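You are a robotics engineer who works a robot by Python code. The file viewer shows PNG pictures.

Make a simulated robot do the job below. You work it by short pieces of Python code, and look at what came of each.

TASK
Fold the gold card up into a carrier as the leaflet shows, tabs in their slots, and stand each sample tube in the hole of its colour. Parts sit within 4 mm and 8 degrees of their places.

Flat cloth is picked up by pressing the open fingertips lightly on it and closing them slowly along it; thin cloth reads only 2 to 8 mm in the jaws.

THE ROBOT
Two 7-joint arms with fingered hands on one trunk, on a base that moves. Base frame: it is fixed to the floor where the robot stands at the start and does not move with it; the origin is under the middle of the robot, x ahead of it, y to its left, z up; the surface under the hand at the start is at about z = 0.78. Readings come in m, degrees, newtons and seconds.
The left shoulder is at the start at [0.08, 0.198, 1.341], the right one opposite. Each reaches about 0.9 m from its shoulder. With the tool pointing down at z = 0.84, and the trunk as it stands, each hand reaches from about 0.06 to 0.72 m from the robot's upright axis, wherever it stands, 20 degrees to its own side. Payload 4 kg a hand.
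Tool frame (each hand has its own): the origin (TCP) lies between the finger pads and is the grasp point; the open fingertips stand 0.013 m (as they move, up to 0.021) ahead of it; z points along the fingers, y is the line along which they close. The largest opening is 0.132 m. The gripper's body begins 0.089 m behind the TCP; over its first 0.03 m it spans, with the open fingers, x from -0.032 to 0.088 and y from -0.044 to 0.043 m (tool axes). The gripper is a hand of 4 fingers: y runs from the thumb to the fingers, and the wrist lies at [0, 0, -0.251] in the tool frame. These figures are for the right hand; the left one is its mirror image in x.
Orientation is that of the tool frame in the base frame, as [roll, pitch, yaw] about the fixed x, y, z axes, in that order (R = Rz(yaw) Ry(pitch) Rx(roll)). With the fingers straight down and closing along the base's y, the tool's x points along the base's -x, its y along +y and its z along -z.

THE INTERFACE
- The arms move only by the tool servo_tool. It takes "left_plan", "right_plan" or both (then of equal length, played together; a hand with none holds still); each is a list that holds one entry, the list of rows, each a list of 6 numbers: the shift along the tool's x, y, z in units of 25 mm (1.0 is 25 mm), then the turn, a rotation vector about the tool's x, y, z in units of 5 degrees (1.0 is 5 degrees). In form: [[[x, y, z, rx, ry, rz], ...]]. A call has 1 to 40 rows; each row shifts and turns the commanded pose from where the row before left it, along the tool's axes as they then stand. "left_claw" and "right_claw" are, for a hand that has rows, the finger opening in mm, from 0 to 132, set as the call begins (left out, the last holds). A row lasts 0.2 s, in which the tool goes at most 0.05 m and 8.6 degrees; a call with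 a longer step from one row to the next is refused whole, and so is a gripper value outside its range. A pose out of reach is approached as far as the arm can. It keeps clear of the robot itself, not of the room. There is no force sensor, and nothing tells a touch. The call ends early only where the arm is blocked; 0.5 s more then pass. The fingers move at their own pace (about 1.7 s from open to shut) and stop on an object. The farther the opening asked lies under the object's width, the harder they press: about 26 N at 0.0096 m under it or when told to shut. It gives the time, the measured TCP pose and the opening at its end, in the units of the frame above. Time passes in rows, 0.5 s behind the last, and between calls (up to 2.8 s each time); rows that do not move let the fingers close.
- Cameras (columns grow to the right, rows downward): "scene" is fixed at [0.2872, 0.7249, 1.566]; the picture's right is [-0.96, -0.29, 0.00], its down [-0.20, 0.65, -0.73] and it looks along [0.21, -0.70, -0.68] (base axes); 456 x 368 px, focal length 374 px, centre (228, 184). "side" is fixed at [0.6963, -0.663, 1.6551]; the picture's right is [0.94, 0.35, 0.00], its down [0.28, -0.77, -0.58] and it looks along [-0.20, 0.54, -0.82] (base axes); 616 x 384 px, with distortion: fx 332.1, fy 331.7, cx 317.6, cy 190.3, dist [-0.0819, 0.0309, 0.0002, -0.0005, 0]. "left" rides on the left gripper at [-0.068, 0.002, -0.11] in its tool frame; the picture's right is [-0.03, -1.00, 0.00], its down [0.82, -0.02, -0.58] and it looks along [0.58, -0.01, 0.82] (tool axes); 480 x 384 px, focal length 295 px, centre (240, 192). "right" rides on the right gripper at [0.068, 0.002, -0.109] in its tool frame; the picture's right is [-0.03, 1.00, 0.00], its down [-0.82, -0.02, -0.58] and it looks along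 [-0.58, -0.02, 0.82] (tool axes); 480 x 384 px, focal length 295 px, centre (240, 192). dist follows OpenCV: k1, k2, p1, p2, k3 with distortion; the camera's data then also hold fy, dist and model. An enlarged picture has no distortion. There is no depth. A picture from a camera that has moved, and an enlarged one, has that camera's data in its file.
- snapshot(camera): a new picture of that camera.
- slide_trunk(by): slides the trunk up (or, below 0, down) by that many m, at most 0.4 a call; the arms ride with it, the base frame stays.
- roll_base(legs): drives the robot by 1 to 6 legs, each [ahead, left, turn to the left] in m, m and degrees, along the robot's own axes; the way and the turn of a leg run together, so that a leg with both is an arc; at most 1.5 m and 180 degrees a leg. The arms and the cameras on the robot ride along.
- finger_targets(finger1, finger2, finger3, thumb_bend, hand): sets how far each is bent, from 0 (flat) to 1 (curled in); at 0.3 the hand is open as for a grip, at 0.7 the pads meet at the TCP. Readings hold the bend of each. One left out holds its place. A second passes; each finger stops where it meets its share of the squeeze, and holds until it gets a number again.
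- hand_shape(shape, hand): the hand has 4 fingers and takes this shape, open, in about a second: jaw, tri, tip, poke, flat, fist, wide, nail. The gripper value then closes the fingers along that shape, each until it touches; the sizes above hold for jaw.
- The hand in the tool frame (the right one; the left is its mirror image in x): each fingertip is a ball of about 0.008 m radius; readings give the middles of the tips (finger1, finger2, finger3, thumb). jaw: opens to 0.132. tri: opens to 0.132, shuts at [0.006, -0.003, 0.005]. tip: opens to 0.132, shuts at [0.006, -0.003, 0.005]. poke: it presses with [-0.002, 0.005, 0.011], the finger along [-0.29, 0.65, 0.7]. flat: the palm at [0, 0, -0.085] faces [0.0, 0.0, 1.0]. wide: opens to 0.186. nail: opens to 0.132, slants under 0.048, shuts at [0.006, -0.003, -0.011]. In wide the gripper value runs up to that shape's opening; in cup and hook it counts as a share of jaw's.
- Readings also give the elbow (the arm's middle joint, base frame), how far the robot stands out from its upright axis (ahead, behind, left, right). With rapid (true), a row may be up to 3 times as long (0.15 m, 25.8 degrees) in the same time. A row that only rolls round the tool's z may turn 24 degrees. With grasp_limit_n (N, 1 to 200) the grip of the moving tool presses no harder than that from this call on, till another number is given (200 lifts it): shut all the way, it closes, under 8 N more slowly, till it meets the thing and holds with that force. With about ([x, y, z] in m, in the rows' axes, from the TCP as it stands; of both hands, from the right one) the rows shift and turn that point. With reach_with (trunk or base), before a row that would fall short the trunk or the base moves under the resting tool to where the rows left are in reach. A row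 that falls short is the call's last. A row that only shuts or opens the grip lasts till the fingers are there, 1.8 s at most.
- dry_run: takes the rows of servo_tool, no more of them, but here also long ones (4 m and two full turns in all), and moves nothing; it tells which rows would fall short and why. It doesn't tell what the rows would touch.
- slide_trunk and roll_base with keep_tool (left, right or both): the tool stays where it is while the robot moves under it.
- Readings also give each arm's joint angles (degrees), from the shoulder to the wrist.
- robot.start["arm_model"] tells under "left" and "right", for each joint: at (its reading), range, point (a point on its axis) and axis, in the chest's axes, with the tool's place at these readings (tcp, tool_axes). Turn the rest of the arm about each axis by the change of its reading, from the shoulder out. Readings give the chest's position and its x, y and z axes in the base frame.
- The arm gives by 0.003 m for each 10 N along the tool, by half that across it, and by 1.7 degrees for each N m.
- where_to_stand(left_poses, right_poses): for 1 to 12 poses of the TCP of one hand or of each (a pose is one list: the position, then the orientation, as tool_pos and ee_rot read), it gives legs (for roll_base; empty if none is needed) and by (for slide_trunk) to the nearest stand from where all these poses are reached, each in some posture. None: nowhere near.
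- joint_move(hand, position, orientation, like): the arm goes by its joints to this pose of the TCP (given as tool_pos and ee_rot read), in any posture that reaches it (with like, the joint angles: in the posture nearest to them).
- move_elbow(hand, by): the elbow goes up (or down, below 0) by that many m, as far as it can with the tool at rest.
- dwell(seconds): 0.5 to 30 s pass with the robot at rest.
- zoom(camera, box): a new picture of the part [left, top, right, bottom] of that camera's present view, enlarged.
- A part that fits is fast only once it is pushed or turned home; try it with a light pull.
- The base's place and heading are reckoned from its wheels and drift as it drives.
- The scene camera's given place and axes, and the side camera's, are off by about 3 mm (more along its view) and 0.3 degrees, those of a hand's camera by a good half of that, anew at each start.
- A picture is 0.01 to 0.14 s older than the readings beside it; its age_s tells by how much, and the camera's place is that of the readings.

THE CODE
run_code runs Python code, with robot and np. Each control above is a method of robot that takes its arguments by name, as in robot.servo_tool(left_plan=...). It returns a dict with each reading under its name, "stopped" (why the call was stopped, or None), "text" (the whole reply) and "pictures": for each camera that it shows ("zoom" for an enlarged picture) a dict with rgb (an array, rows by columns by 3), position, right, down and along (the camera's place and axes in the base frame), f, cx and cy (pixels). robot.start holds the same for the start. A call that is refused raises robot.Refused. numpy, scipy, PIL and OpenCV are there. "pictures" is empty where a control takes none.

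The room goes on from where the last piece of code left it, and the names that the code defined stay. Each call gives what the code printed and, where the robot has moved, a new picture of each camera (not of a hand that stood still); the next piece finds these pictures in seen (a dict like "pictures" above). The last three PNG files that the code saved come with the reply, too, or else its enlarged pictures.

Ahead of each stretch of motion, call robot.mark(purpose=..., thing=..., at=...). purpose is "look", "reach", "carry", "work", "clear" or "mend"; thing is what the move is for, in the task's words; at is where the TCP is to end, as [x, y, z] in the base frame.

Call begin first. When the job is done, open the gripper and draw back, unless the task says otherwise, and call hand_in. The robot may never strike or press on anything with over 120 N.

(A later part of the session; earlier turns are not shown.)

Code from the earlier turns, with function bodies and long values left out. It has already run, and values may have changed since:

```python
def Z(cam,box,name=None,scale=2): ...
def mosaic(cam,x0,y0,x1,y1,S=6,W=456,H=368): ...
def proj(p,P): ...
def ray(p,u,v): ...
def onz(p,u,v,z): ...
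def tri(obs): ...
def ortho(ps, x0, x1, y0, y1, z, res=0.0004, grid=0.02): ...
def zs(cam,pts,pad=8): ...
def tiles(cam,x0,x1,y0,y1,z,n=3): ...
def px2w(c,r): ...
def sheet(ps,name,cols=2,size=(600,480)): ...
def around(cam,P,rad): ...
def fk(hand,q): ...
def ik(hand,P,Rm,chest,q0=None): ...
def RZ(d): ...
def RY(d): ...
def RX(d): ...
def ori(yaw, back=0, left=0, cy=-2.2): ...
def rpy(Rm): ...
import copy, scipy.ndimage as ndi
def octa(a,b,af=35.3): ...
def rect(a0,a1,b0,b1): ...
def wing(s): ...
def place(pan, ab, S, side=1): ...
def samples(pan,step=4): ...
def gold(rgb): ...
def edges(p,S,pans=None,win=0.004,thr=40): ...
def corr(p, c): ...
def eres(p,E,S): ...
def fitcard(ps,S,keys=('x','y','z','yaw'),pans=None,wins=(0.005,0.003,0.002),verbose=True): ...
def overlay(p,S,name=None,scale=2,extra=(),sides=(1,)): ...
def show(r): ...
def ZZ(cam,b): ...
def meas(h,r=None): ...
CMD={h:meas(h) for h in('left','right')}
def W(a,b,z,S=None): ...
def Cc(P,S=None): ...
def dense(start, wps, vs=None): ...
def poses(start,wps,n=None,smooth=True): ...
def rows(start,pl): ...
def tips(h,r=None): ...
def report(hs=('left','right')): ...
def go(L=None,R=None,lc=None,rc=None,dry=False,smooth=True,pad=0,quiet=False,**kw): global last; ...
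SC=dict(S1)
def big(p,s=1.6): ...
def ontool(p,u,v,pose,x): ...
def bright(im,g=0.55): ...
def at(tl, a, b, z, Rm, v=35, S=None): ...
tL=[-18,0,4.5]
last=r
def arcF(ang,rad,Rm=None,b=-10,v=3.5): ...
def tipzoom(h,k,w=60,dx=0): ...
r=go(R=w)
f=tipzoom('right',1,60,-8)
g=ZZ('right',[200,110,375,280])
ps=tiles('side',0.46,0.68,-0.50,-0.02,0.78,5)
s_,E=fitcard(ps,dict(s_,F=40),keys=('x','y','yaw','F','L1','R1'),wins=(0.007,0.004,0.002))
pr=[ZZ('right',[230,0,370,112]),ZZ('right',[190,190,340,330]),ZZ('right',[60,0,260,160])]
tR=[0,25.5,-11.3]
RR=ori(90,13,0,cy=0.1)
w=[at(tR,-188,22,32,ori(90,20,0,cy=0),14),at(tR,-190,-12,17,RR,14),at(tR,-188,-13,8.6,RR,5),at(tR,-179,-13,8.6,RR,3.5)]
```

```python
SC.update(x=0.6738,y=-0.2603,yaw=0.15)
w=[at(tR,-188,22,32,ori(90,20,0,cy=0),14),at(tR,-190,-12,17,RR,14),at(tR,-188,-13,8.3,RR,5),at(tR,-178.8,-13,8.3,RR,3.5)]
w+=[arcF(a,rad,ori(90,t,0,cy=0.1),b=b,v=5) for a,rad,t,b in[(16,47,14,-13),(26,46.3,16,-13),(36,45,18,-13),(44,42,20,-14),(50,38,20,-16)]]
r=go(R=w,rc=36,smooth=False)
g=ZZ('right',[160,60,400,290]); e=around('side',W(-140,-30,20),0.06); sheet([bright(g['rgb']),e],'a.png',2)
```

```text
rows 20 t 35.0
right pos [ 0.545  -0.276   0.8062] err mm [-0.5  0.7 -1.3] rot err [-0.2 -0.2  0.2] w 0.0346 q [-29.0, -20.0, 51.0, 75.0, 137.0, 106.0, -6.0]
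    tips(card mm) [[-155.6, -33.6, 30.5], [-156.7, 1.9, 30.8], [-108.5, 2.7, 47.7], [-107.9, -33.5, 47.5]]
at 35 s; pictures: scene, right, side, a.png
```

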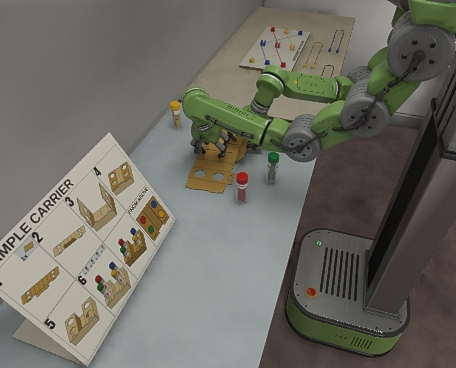

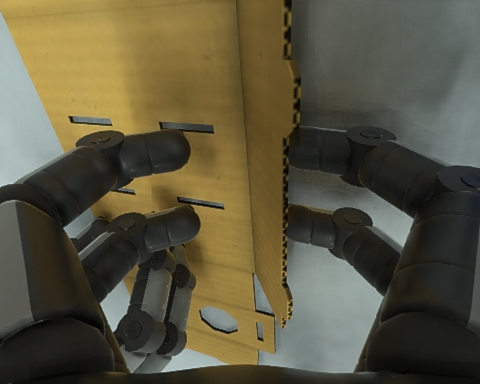

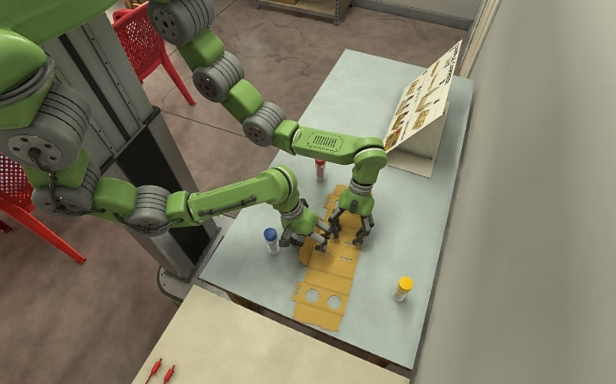

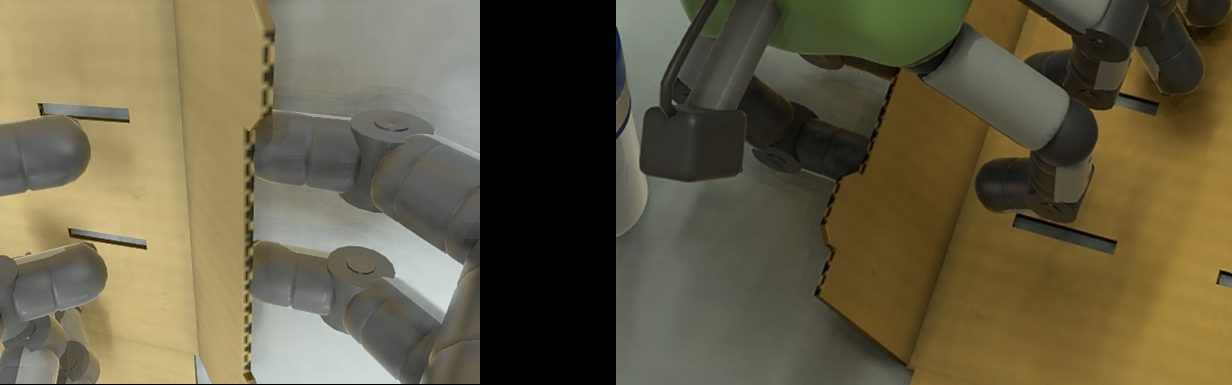

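```python
ps=tiles('side',0.48,0.71,-0.50,-0.02,0.78,5)
s_,E=fitcard(ps,dict(s_,F=60,x=s_['x']+0.004,yaw=s_['yaw']+1.5),keys=('x','y','yaw'),pans=['Re','Rt','Ri','base','Lt','Li'],wins=(0.008,0.004,0.002))
s_,E=fitcard(ps,s_,keys=('x','y','yaw','F','L1','R1'),wins=(0.005,0.003,0.002))
def fromside(s):
    # side-camera estimate -> robot frame
    q=dict(s); q['x']=s['x']+0.0066; q['y']=s['y']-0.0028; q['yaw']=s['yaw']+0.08; q['z']=0.7802; return q
SC=fromside(s_); print(Cc(tips('left')).tolist()); print(Cc(tips('right')).tolist()); print(last['right_fingertips'])
overlay(seen['right'],SC,'a.png',2,sides=(1,-1))
```

```text
{'x': 0.6713, 'y': -0.2521, 'yaw': 3.4797} 563 med 0.13
{'x': 0.6713, 'y': -0.2521, 'yaw': 3.4637, 'F': 51.2489, 'L1': 0.1633, 'R1': 0.0275} 658 med 0.14
[[-75.3, 59.2, 15.4], [-75.5, 26.5, 29.8], [-21.1, 21.3, 30.7], [-16.8, 54.7, 15.6]]
[[-161.8, -29.5, 30.5], [-160.8, 6.0, 30.8], [-112.6, 3.9, 47.7], [-114.1, -32.2, 47.5]]
[[0.0182, 0.0246, -0.0109], [-0.0173, 0.0254, -0.0116], [-0.0179, -0.0257, -0.0109], [0.0183, -0.0261, -0.0104]]
at 35 s; pictures: a.png
```

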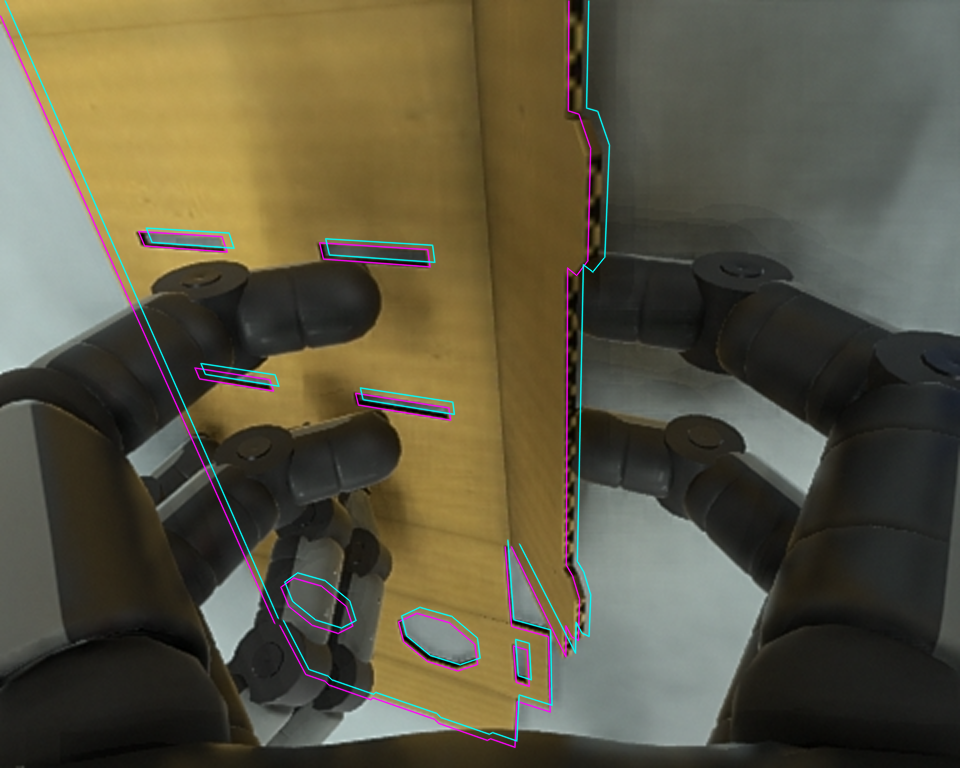

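```python
RR=ori(90,20,0,cy=3.5)
def pushF(F,rad,b=-20,v=7,Rm=None):
    d=9.1; ang=F-np.degrees(np.arctan2(d,rad)); return arcF(ang,np.hypot(rad,d),RR if Rm is None else Rm,b,v)
robot.mark(purpose='work',thing='front flap of the gold card',at=pushF(105,33)[0].tolist())
r=go(R=[pushF(65,36,-15),pushF(80,34,-18),pushF(95,33),pushF(105,33,v=4)])
def fitside(s,keys,pans=None,wins=(0.005,0.003,0.002),reg=(0.48,0.71,-0.50,-0.02),z=0.79,n=5):
    ps=tiles('side',*reg,z,n); return fitcard(ps,s,keys=keys,pans=pans,wins=wins)[0],ps
s_,ps=fitside(dict(s_,F=104),('x','y','yaw'),['Re','Rt','Ri','base','Lt','Li'])
s_,E=fitcard(ps,s_,keys=('F',),pans=['F'])
SC=fromside(s_)
g=ZZ('right',[140,20,400,300]); overlay(g,SC,'a.png',1.6,sides=(1,-1))
```

```text
rows 8 t 37.0
right pos [ 0.5741 -0.2814  0.8112] err mm [-1.1 -0.1 -1.4] rot err [0.2 0.1 0.3] w 0.0366 q [-25.0, -16.0, 50.0, 71.0, 140.0, 105.0, -12.0]
    tips(card mm) [[-133.3, -38.1, 35.0], [-134.6, -1.8, 34.7], [-84.9, -2.1, 52.8], [-84.2, -38.3, 52.3]]
{'x': 0.6736, 'y': -0.251, 'yaw': 2.6911} 130 med 0.46
{'F': 104.0} 1 med 0.0
at 37 s; pictures: scene, right, side, a.png
```

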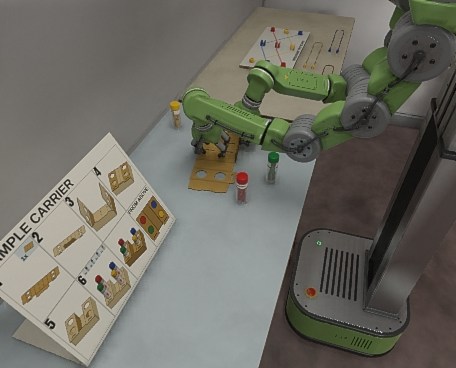

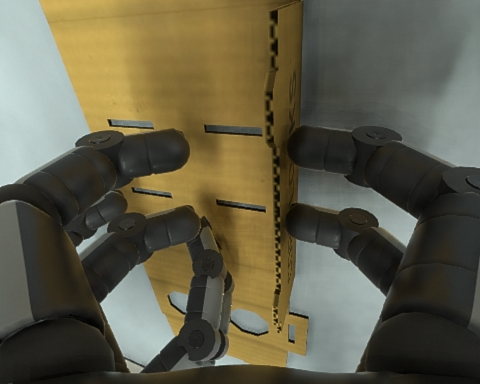

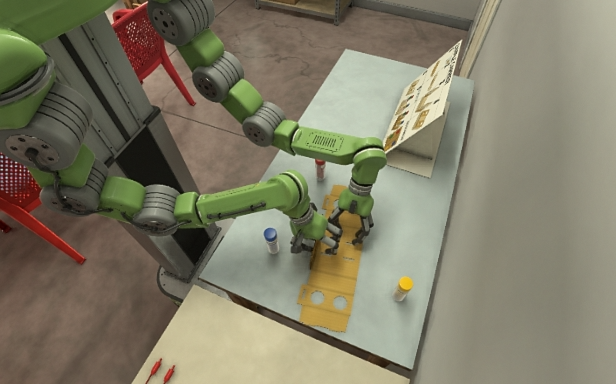

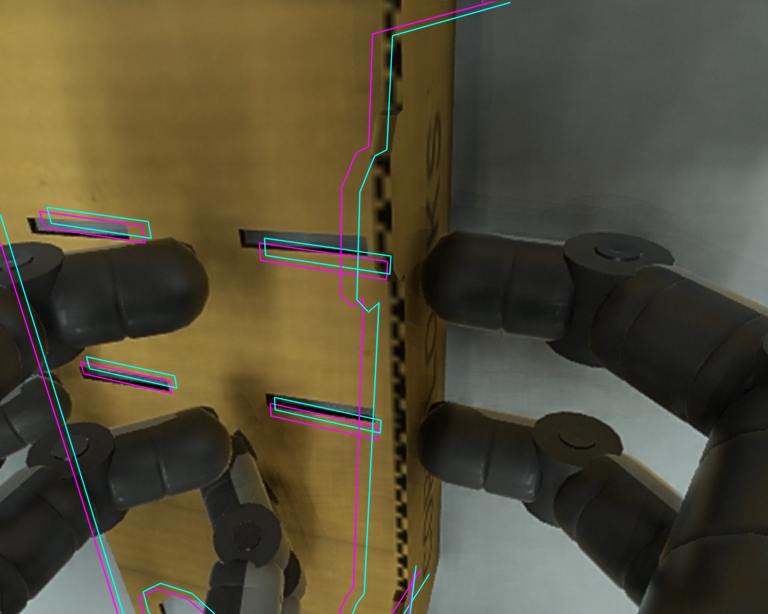

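```python
def score(ps,gs,S,pans):
    tot=0
    for pan in pans:
        sm=samples(pan,5); nn=np.c_[-sm[:,3],sm[:,2]]
        A=place(pan,sm[:,:2]+1.5*nn,S); B=place(pan,sm[:,:2]-1.5*nn,S); best=np.zeros(len(sm))
        for p,g in zip(ps,gs):
            ua=proj(p,A); ub=proj(p,B); H,W_=g.shape
            ok=(ua.min(1)>1)&(ub.min(1)>1)&(np.maximum(ua[:,0],ub[:,0])<W_-2)&(np.maximum(ua[:,1],ub[:,1])<H-2)
            if ok.any():
                d=abs(g[ua[ok,1].astype(int),ua[ok,0].astype(int)]-g[ub[ok,1].astype(int),ub[ok,0].astype(int)]); best[ok]=np.maximum(best[ok],np.minimum(d,60))
        tot+=best.sum()
    return tot
def search(ps,S,rng,pans,n=1500,seed=0):
    gs=[gold(p['rgb']) for p in ps]; rs=np.random.RandomState(seed); best=(score(ps,gs,S,pans),dict(S))
    for sc_,m in((1,n),(0.3,n//4),(0.1,n//6)):
        c=dict(best[1])
        for i in range(m):
            s=dict(c)
            for k,v in rng.items(): s[k]=c.get(k,0)+rs.uniform(-1,1)*v*sc_
            v=score(ps,gs,s,pans)
            if v>best[0]: best=(v,s)
    return best[1]
ps=tiles('side',0.48,0.74,-0.50,-0.02,0.78,4)
s_=search(ps,dict(s_,x=0.676,y=-0.247,yaw=7),dict(x=0.008,y=0.008,yaw=4),['Re','Rt','Ri'],n=800)
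s_,E=fitcard(ps,s_,keys=('x','y','yaw'),pans=['Re','Rt','Ri','base','Lt','Li'],wins=(0.004,0.002))
SC=fromside(s_); print(Cc(tips('left')).tolist()); print(Cc(tips('right')).tolist()); print(last['right_fingertips'],last['left_fingertips'])
SC['F']=92
sheet([overlay(g,SC,None,1.6,sides=(1,-1)),overlay(around('side',W(-80,-100,10),0.13),s_|{'F':92},None,1.6)],'a.png',2)
```

```text
{'x': 0.6755, 'y': -0.2476, 'yaw': 7.3492} 495 med 0.13
[[-75.4, 60.1, 16.9], [-79.6, 27.3, 30.0], [-25.7, 18.8, 31.0], [-19.3, 51.7, 15.8]]
[[-140.4, -32.9, 35.0], [-139.2, 3.4, 34.7], [-89.6, -0.3, 52.8], [-91.4, -36.5, 52.3]]
[[0.0179, 0.026, -0.0109], [-0.0184, 0.0272, -0.0108], [-0.0179, -0.0257, -0.0109], [0.0183, -0.0261, -0.0104]] [[-0.0178, 0.0289, 0.0042], [0.0177, 0.0277, 0.0062], [0.0177, -0.0269, 0.0051], [-0.0191, -0.0278, 0.0048]]
at 37 s; pictures: a.png
```

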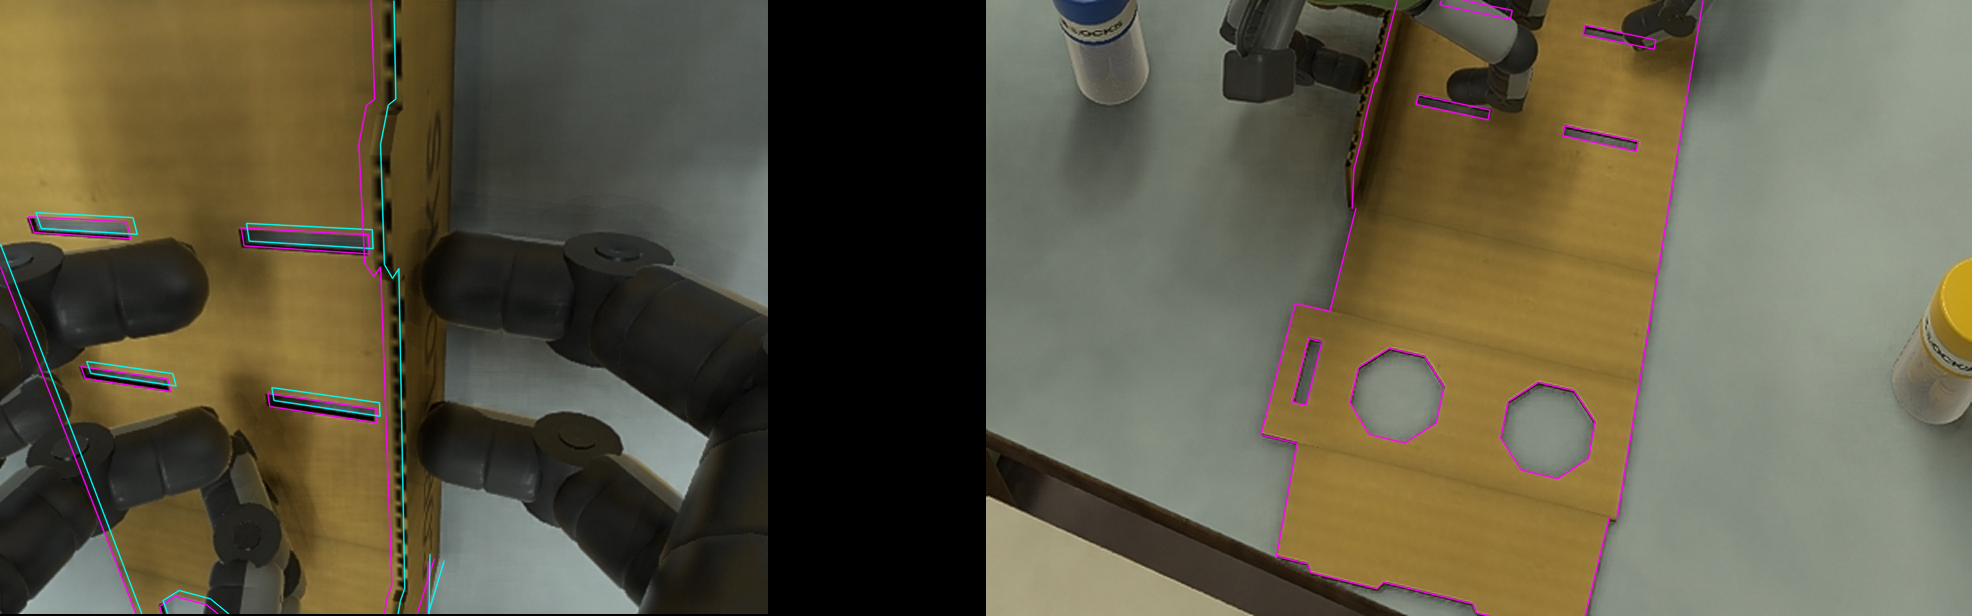

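```python
TH=0.0024
hold=(CMD['left'][0]-[0,0,0.002],CMD['left'][1],3)
RR=ori(90,20,0,cy=8.5)
Sx=dict(SC); SC=dict(SC,x=SC['x']+0.0015,y=SC['y']+0.002,yaw=SC['yaw']+1.4)
w=[pushF(99,34,-13,4),pushF(110,34,-13,3)]
r=go(L=[hold],R=w)
ps=tiles('side',0.48,0.74,-0.50,-0.02,0.78,4)
s_,E=fitcard(ps,dict(s_,x=s_['x']+0.0015,y=s_['y']+0.002,yaw=s_['yaw']+1.4),keys=('x','y','yaw'),pans=['Re','Rt','Ri','base','Lt','Li'],wins=(0.01,0.005,0.002))
SC=fromside(s_); SC['F']=105
g=ZZ('right',[140,20,400,300]); overlay(g,SC,'a.png',1.6,sides=(1,-1)); print(Cc(tips('right')).tolist(),last['right_fingertips'])
```

```text
rows 6 t 38.6
left pos [ 0.6283 -0.216   0.8053] err mm [ 4.6 -0.1 13.1] rot err [ 0.2 -0.2  0.3] w 0.0395 q [-6.0, 21.0, 13.0, 68.0, 163.0, 122.0, -33.0]
    tips(card mm) [[-75.4, 60.0, 16.4], [-80.4, 27.3, 29.5], [-26.7, 17.6, 30.7], [-20.2, 49.4, 14.8]]
right pos [ 0.5833 -0.2768  0.8117] err mm [-2.8  0.  -1.8] rot err [0.2 0.1 0. ] w 0.0357 q [-24.0, -14.0, 50.0, 69.0, 142.0, 104.0, -18.0]
    tips(card mm) [[-132.8, -30.8, 34.5], [-130.3, 5.9, 36.1], [-83.0, 5.0, 53.3], [-82.6, -31.2, 52.8]]
{'x': 0.6757, 'y': -0.2472, 'yaw': 7.4443} 501 med 0.13
[[-130.5, -32.4, 34.5], [-128.8, 4.3, 36.1], [-81.5, 4.6, 53.3], [-80.3, -31.6, 52.8]] [[0.0183, 0.0273, -0.0103], [-0.0184, 0.0246, -0.0109], [-0.0179, -0.0257, -0.0109], [0.0183, -0.0261, -0.0104]]
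at 39 s; pictures: scene, right, side, a.png
```

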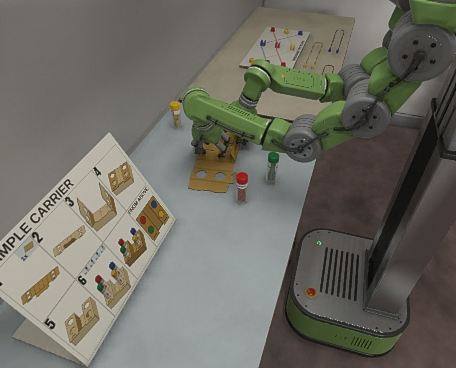

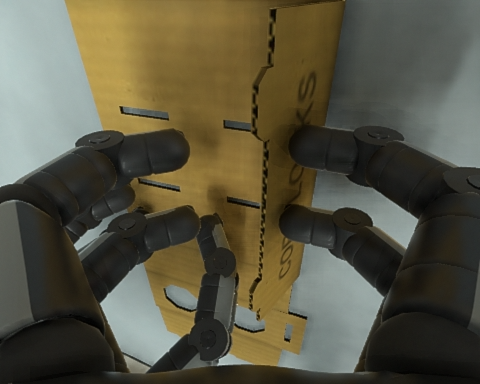

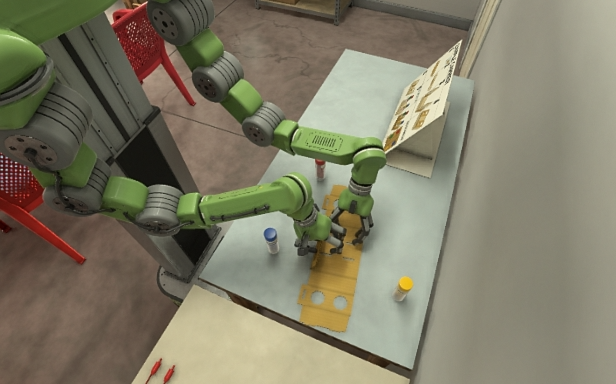

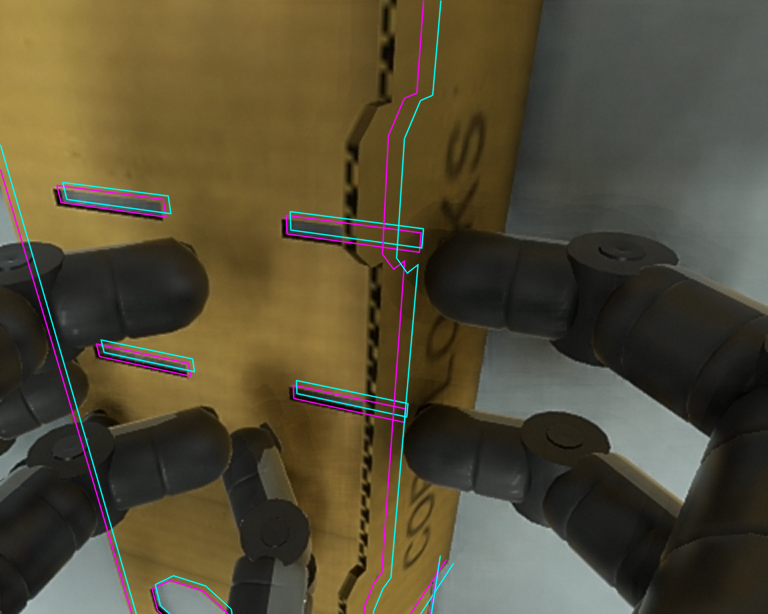

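```python
robot.mark(purpose='clear',thing='front flap of the gold card',at=at(tR,-151,-14,37,RR)[0].tolist())
r=go(R=[at(tR,-151,-14,37,RR,7)])
def Fangle(S,ps,key='F',pans=('F',),rng=np.arange(60,125,1.0)):
    gs=[gold(p['rgb']) for p in ps]; sc=[score(ps,gs,dict(S,**{key:f}),pans) for f in rng]; return rng[int(np.argmax(sc))]
g=ZZ('right',[140,0,400,340]); SC['F']=90
s2,E=fitcard([g],SC,keys=('x','y'),pans=['base'],wins=(0.003,0.002)); 
overlay(g,s2,'a.png',2.2,sides=(1,-1))
```

```text
rows 6 t 40.3
right pos [ 0.5626 -0.2804  0.8127] err mm [ 0.6 -0.8  0.1] rot err [ 0.1 -0.3 -0. ] w 0.0351 q [-25.0, -18.0, 51.0, 74.0, 141.0, 104.0, -17.0]
    tips(card mm) [[-150.0, -33.2, 36.5], [-149.8, 3.5, 36.9], [-102.6, 3.8, 54.4], [-101.5, -32.4, 54.0]]
{'x': 0.6836, 'y': -0.2508} 55 med 0.07
at 40 s; pictures: scene, right, side, a.png
```

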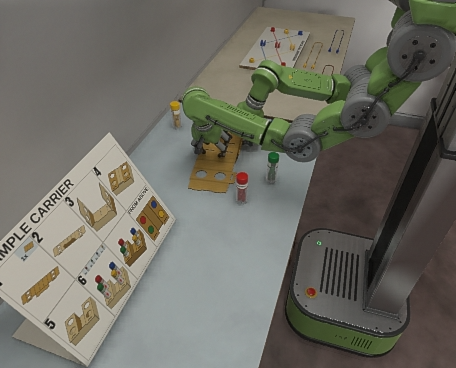

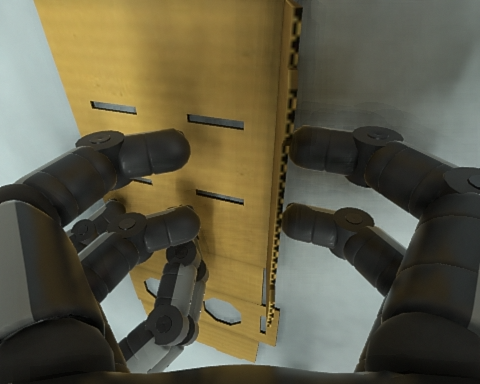

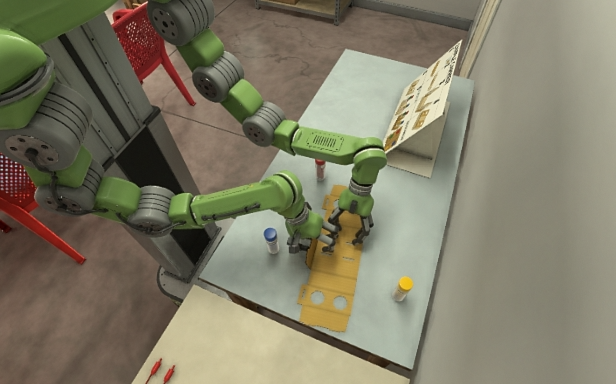

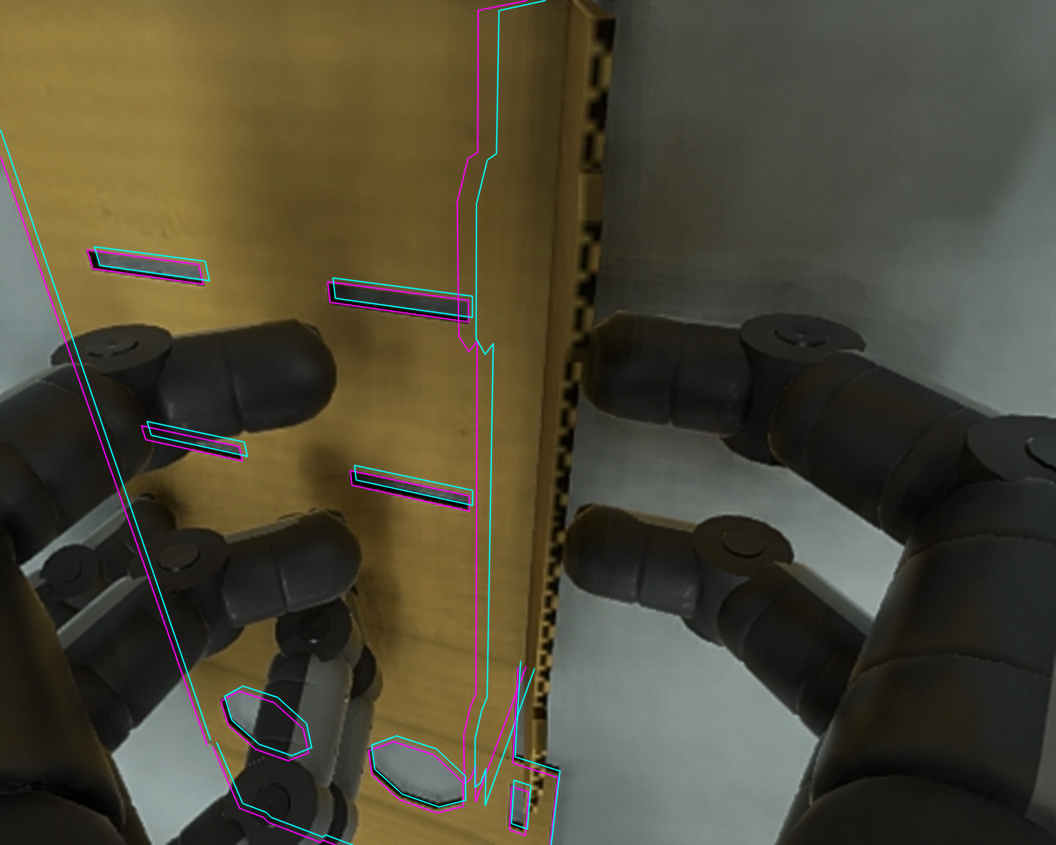

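```python
SC.update(x=0.6833,y=-0.2505)
g=ZZ('right',[250,100,350,250]); e=around('side',W(-140,-50,25),0.04)
sheet([bright(overlay(g,dict(s2,F=75),None,1.6,sides=(1,-1))),bright(overlay(e,dict(s_,F=75),None,1.6,sides=(1,-1)))],'a.png',2)
```

```text
at 40 s; pictures: a.png
```

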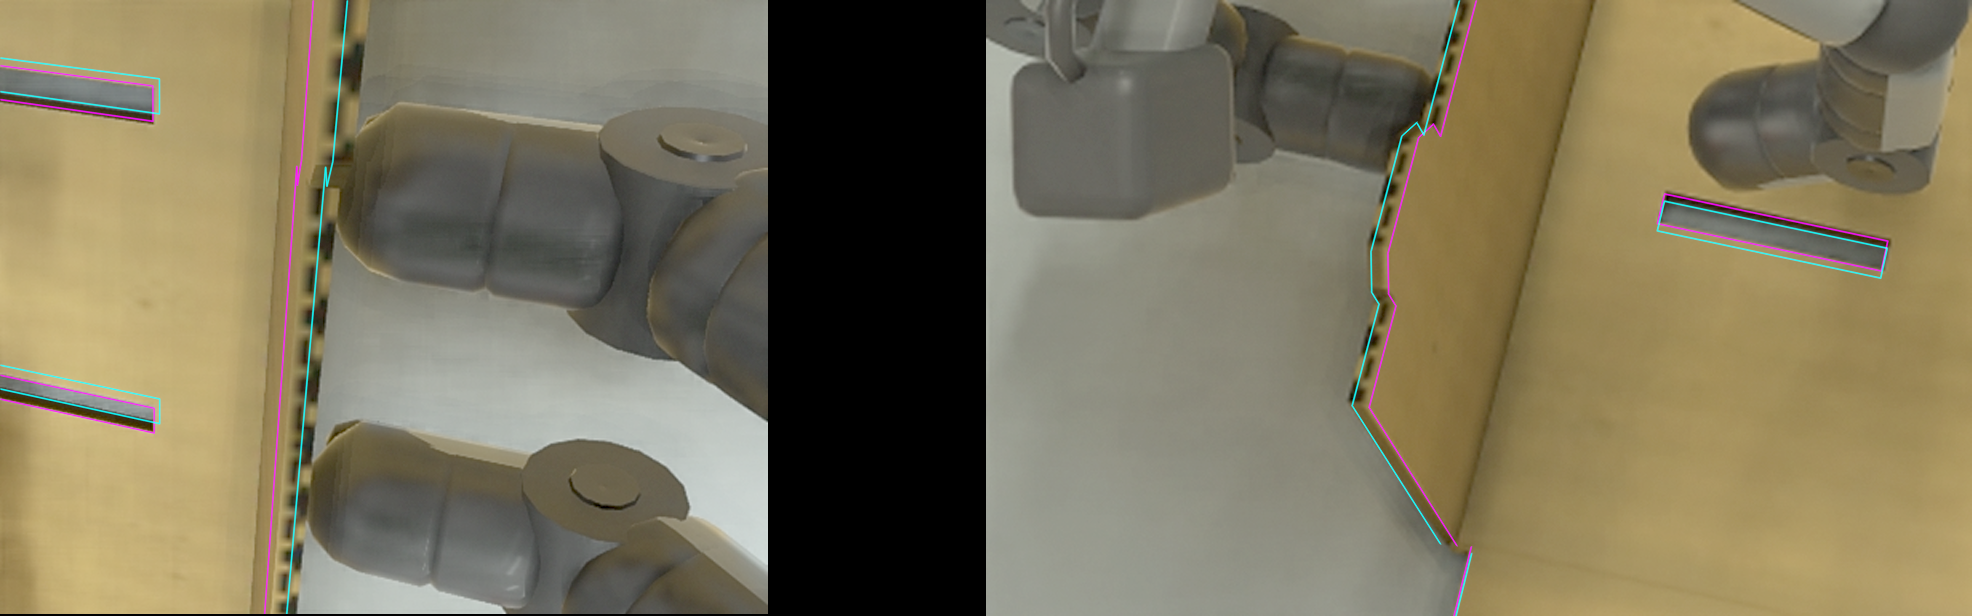

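```python
RR=ori(90,20,0,cy=7.5)
r=go(R=[at(tR,-163,-14,33,RR,7)])
def wallfit(p,S,key,pts_ab,pan,rng):
    # angle at which the dark cut edge of a panel matches best
    f=p['rgb'].astype(np.float32).sum(2); best=[]
    for a in rng:
        s=dict(S,**{key:a}); uv=proj(p,place(pan,pts_ab,s,0))-0.5
        best.append(ndi.map_coordinates(f,[uv[:,1],uv[:,0]],order=1,mode='nearest').mean())
    return rng[int(np.argmin(best))],round(float(min(best))),round(float(np.median(best)))
FE=np.array([(-174.5,b) for b in np.r_[np.linspace(-77,-66,8),np.linspace(-36,36,30)]])
def measF():
    g=ZZ('right',[100,0,420,300]); s2,E=fitcard([g],SC,keys=('x','y'),pans=['base'],wins=(0.003,0.002))
    a=wallfit(g,s2,'F',FE,'F',np.arange(45,110,0.25)); e=around('side',W(-135,-45,25),0.045)
    print('F right cam',a); 
    sheet([bright(overlay(g,dict(s2,F=a[0]),None,1.6,sides=(1,-1))),bright(overlay(e,dict(s_,F=a[0]),None,1.6,sides=(1,-1)))],'a.png',2); return a[0]
measF()
```

```text
rows 2 t 41.3
right pos [ 0.5512 -0.2828  0.8097] err mm [ 0.1 -0.7  1.1] rot err [ 0.2 -0.3  0.2] w 0.0355 q [-26.0, -20.0, 51.0, 76.0, 141.0, 105.0, -15.0]
    tips(card mm) [[-162.8, -33.1, 33.4], [-162.6, 3.0, 33.1], [-114.9, 3.2, 51.4], [-114.3, -33.0, 50.9]]
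{'x': 0.6674, 'y': -0.2523} 34 med 0.15
F right cam (np.float64(94.25), 126, 286)
at 41 s; pictures: scene, right, side, a.png
```

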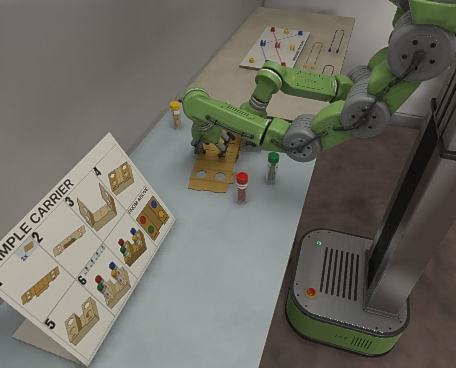

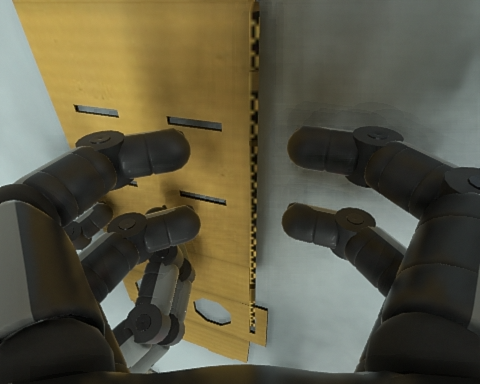

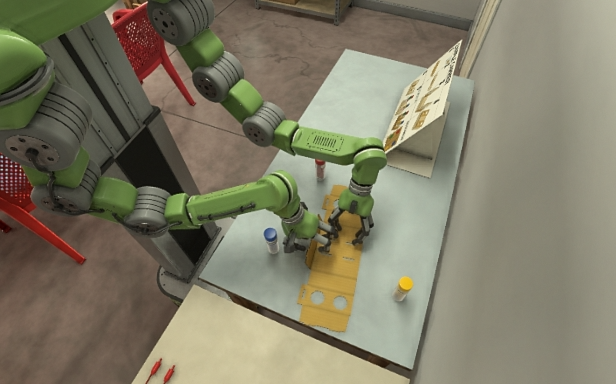

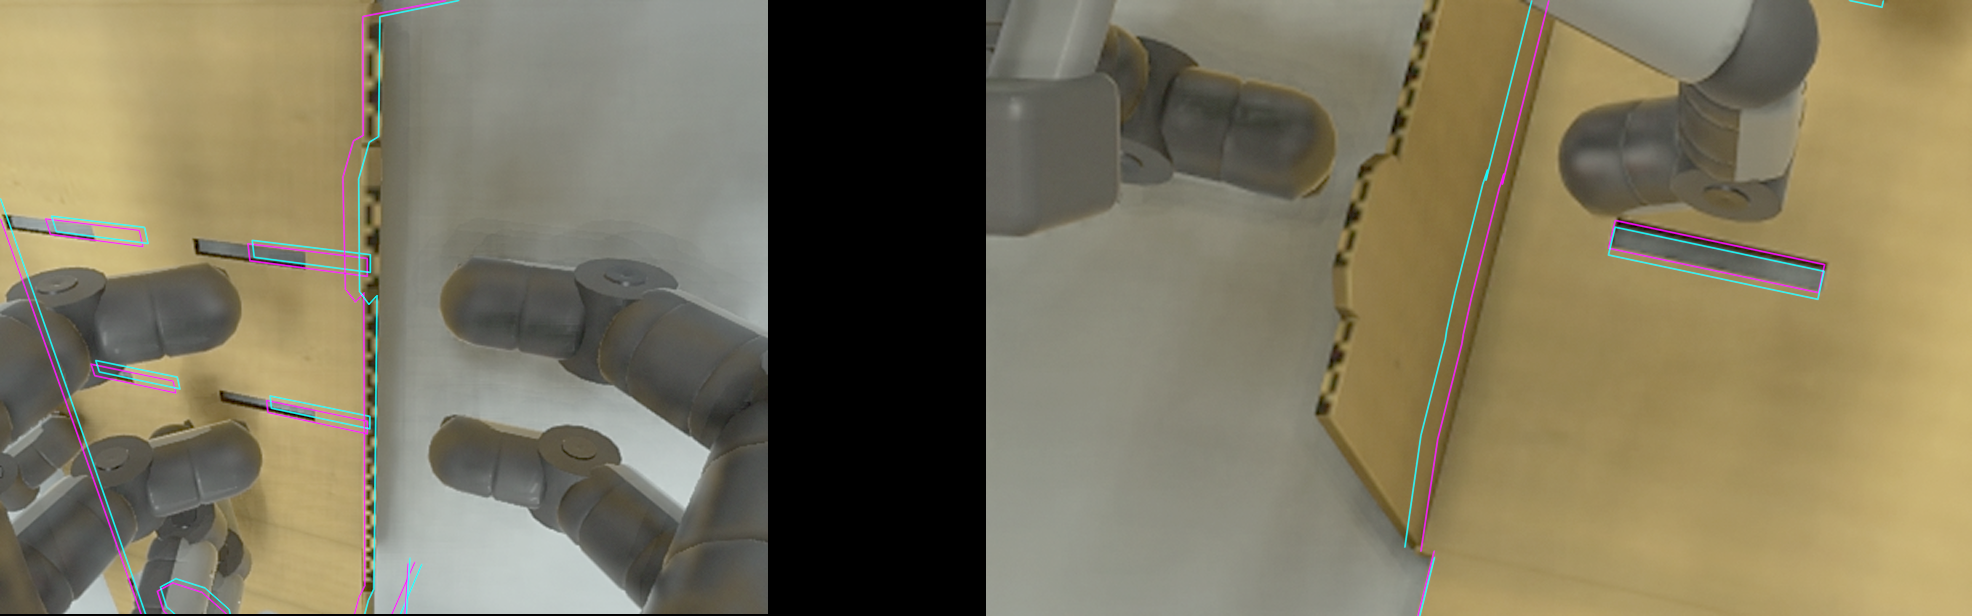

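```python
FE2=np.array([(-174.5,b) for b in np.r_[np.linspace(-77,-66,8),np.linspace(-36,-10,14)]]+[(-181.8,b) for b in np.linspace(-59,-44,10)])
def measF(save=True):
    g=ZZ('right',[100,0,420,300]); e=around('side',W(-135,-45,25),0.045)
    a=wallfit(g,SC,'F',FE,'F',np.arange(45,135,0.25)); b=wallfit(e,s_,'F',FE2,'F',np.arange(45,135,0.25))
    print('F right cam',a,'side',b); 
    if save: sheet([bright(overlay(g,dict(SC,F=b[0]),None,1.2,sides=(1,-1))),bright(overlay(e,dict(s_,F=b[0]),None,1.2,sides=(1,-1)))],'a.png',2)
    return a[0],b[0]
measF()
```

```text
F right cam (np.float64(73.5), 102, 270) side (np.float64(73.5), 88, 188)
at 41 s; pictures: a.png
```

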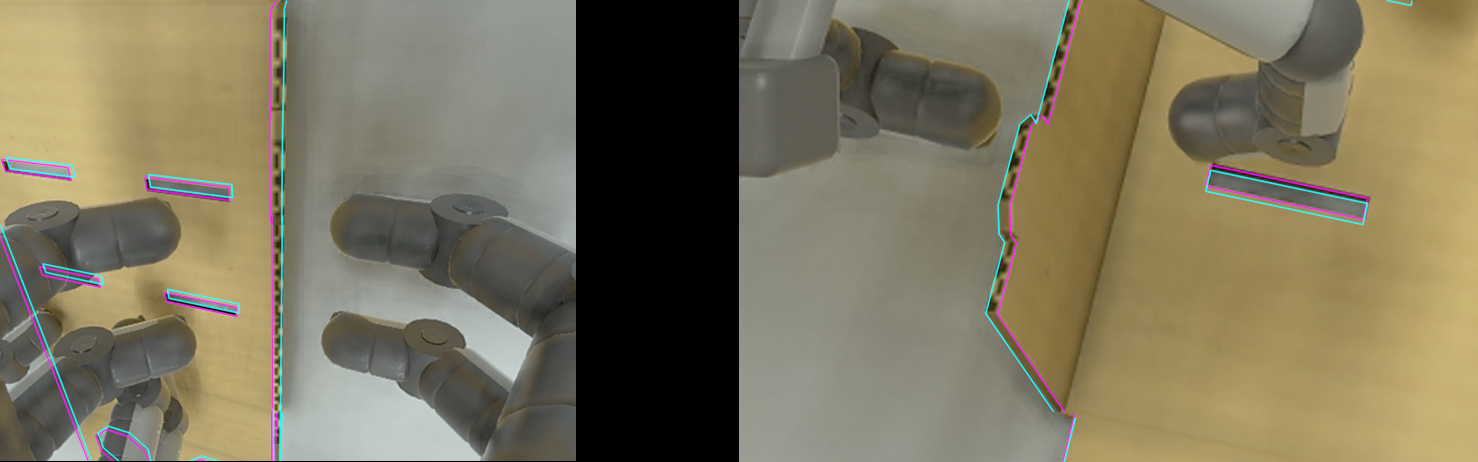

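```python
robot.mark(purpose='work',thing='front flap of the gold card',at=pushF(127,34,-13)[0].tolist())
RL=ori(90,0,25,cy=7.5)
up=(CMD['left'][0]+[0,0,0.016],CMD['left'][1],8)
Lw=[up,at(tL,-38,61,17,RL,8),at(tL,-38,61,3.5,RL,6)]
go(L=Lw,dry=True)
r=go(L=Lw,R=[pushF(70,35,-13,8)],smooth=False)
s_,ps=fitside(s_,('x','y','yaw'),['Re','Rt','Ri','base','Lt','Li'],reg=(0.48,0.74,-0.50,-0.02),n=4); SC=fromside(s_); SC['x']+=0.0007
r=go(R=[pushF(90,35,-13,7),pushF(110,34.5,-13,7),pushF(124,34,-13,4)])
s_,ps=fitside(s_,('x','y','yaw'),['Re','Rt','Ri','base','Lt','Li'],reg=(0.48,0.74,-0.50,-0.02),n=4,wins=(0.01,0.005,0.002)); SC=fromside(s_); SC['x']+=0.0007
measF()
```

```text
9 left hand would fall short: row 8 (row 8: joint 5 at its end (1 is at the shoulder); short by 0.004 m and 0.0 degrees; another posture of the arm reaches the last pose; with reach_with the robot looks for a place from which the rows are in reach)
left fingertips at the last pose, as now bent (base frame): [[0.609, -0.199, 0.781], [0.615, -0.231, 0.796], [0.669, -0.223, 0.796], [0.666, -0.191, 0.781]]
rows 9 t 43.6
left pos [ 0.6392 -0.2082  0.8041] err mm [-0.3  1.1 11.4] rot err [0.6 0.2 0.4] w 0.0352 q [-6.0, 21.0, 12.0, 71.0, 163.0, 120.0, -23.0]
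    tips(card mm) [[-65.3, 62.6, 16.9], [-55.7, 29.6, 31.6], [-21.1, 29.7, 31.9], [-16.6, 62.3, 16.3]]
right pos [ 0.5625 -0.2803  0.8082] err mm [ 0.8 -0.6  0. ] rot err [ 0.1 -0.2  0.1] w 0.0355 q [-26.0, -20.0, 54.0, 71.0, 142.0, 104.0, -15.0]
    tips(card mm) [[-151.3, -32.1, 32.0], [-151.1, 4.0, 31.6], [-103.3, 4.2, 49.8], [-102.7, -32.0, 49.4]]
{'x': 0.6762, 'y': -0.247, 'yaw': 7.23} 516 med 0.13
rows 8 t 45.7
right pos [ 0.5934 -0.2742  0.8127] err mm [-0.1  0.2  1. ] rot err [0.1 0.1 0.2] w 0.0367 q [-24.0, -13.0, 52.0, 66.0, 142.0, 104.0, -16.0]
    tips(card mm) [[-120.0, -31.2, 36.6], [-122.3, 5.5, 36.8], [-72.2, 5.3, 54.2], [-71.4, -30.9, 53.8]]
{'x': 0.6814, 'y': -0.2442, 'yaw': 9.0654} 512 med 0.13
F right cam (np.float64(114.75), 109, 242) side (np.float64(117.25), 85, 169)
at 46 s; pictures: scene, right, left, side, a.png
```

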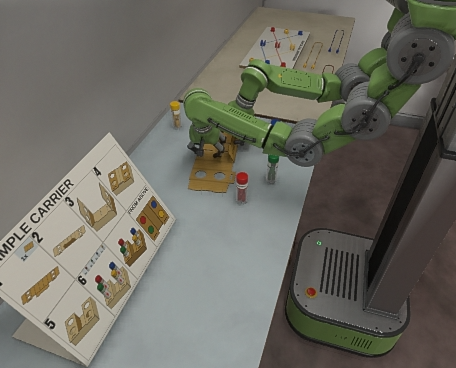

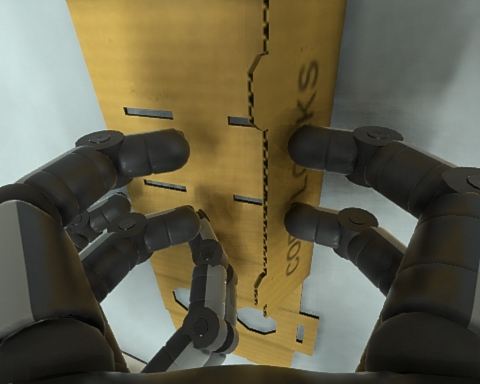

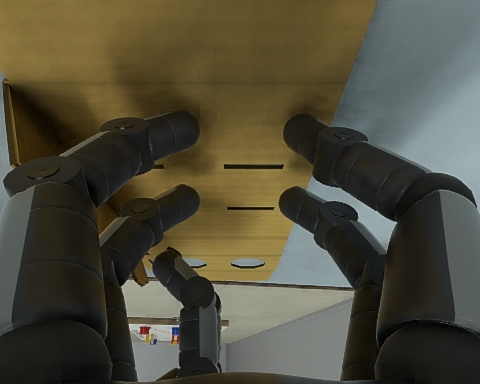

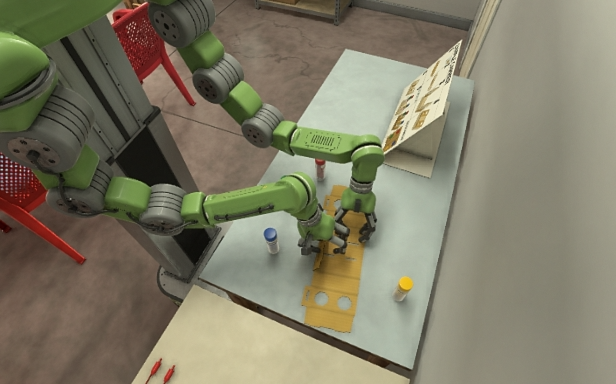

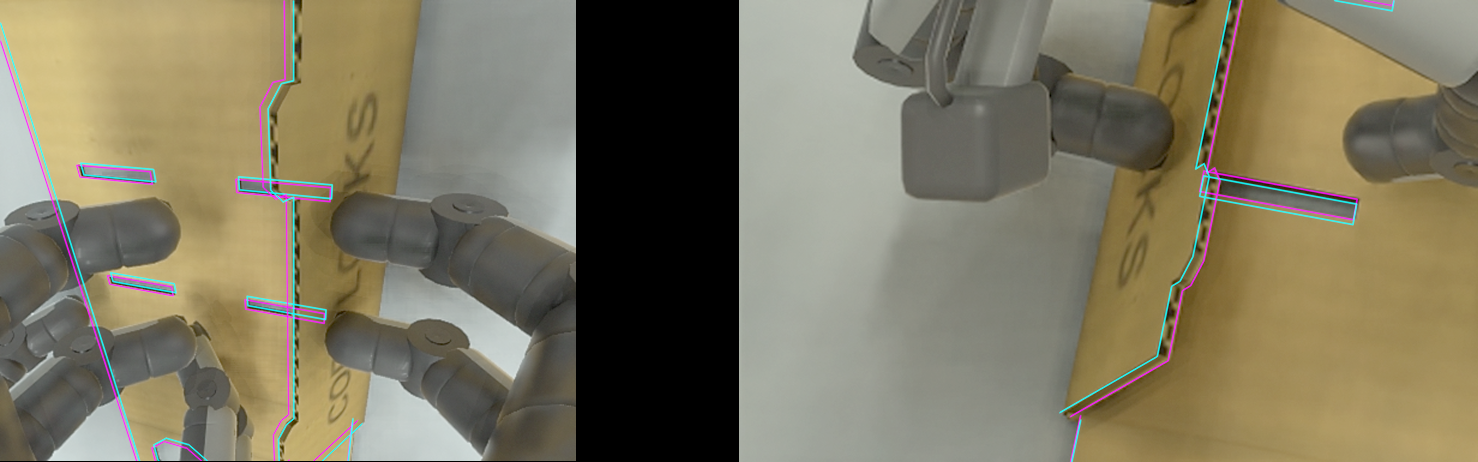

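```python
RR=ori(90,16,0,cy=9)
r=go(R=[pushF(127,34,-12,3)])
s_,ps=fitside(s_,('x','y','yaw'),['Re','Rt','Ri','base','Lt','Li'],reg=(0.48,0.74,-0.50,-0.02),n=4,wins=(0.01,0.005,0.002)); SC=fromside(s_); SC['x']+=0.0007
measF(); print(last['left_fingertips'],last['left_bend'])
```

```text
rows 3 t 46.8
right pos [ 0.6006 -0.2743  0.81  ] err mm [-0.3 -0.9  0.9] rot err [ 0.  -0.1  0.2] w 0.0358 q [-23.0, -8.0, 52.0, 60.0, 142.0, 107.0, -21.0]
    tips(card mm) [[-118.9, -30.6, 36.5], [-119.0, 4.6, 36.8], [-69.7, 5.0, 50.1], [-69.1, -31.2, 49.7]]
{'x': 0.6835, 'y': -0.2435, 'yaw': 10.1594} 460 med 0.13
F right cam (np.float64(125.75), 92, 221) side (np.float64(127.25), 75, 157)
[[-0.0179, 0.0253, 0.0039], [0.0182, 0.0274, 0.0044], [0.0181, -0.0271, 0.0054], [-0.0176, -0.0246, 0.0053]] [0.6, 0.59, 0.59, 0.59]
at 47 s; pictures: scene, right, side, a.png
```

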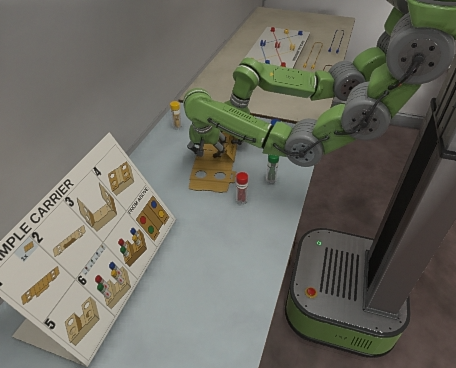

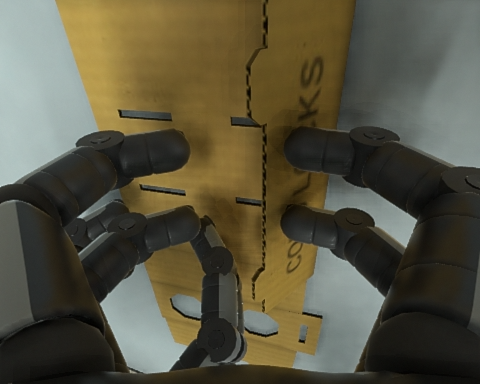

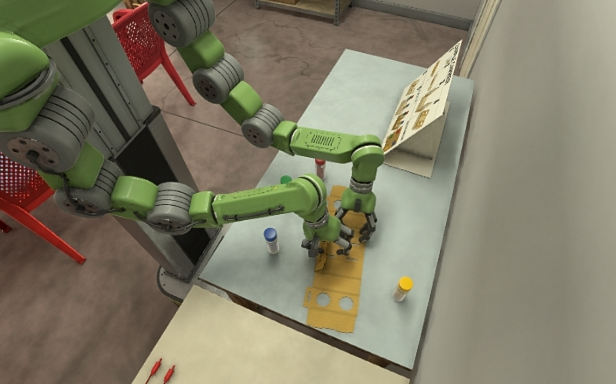

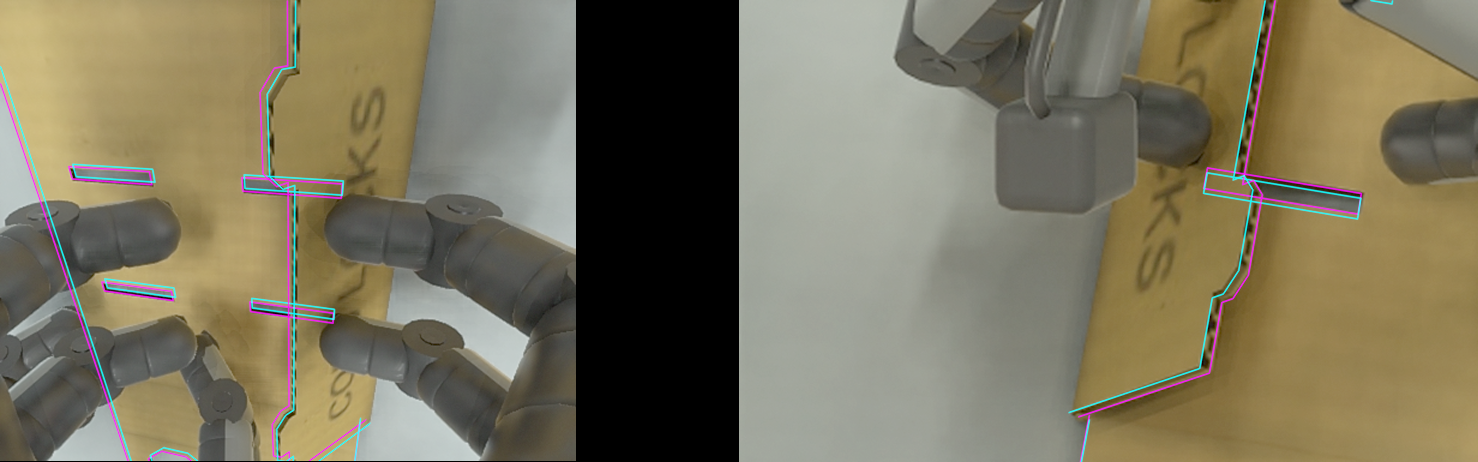

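```python
RR=ori(90,14,0,cy=10.2)
robot.mark(purpose='clear',thing='front flap of the gold card',at=at(tR,-154,-12,33,RR)[0].tolist())
r=go(R=[at(tR,-135,-12,37,RR,8),at(tR,-154,-12,33,RR,8)])
s_,ps=fitside(s_,('x','y','yaw'),['Re','Rt','Ri','base','Lt','Li'],reg=(0.48,0.74,-0.50,-0.02),n=4,wins=(0.005,0.002)); SC=fromside(s_); SC['x']+=0.0007
measF()
```

```text
rows 7 t 48.6
right pos [ 0.5689 -0.2799  0.8053] err mm [ 0.5  0.7 -0.4] rot err [-0.1 -0.2 -0.1] w 0.0356 q [-24.0, -14.0, 54.0, 64.0, 141.0, 110.0, -23.0]
    tips(card mm) [[-153.5, -29.4, 32.4], [-153.7, 6.2, 32.2], [-103.6, 6.5, 44.6], [-103.2, -29.7, 44.3]]
{'x': 0.6833, 'y': -0.2436, 'yaw': 10.0723} 516 med 0.13
F right cam (np.float64(85.5), 76, 241) side (np.float64(97.0), 64, 192)
at 49 s; pictures: scene, right, side, a.png
```

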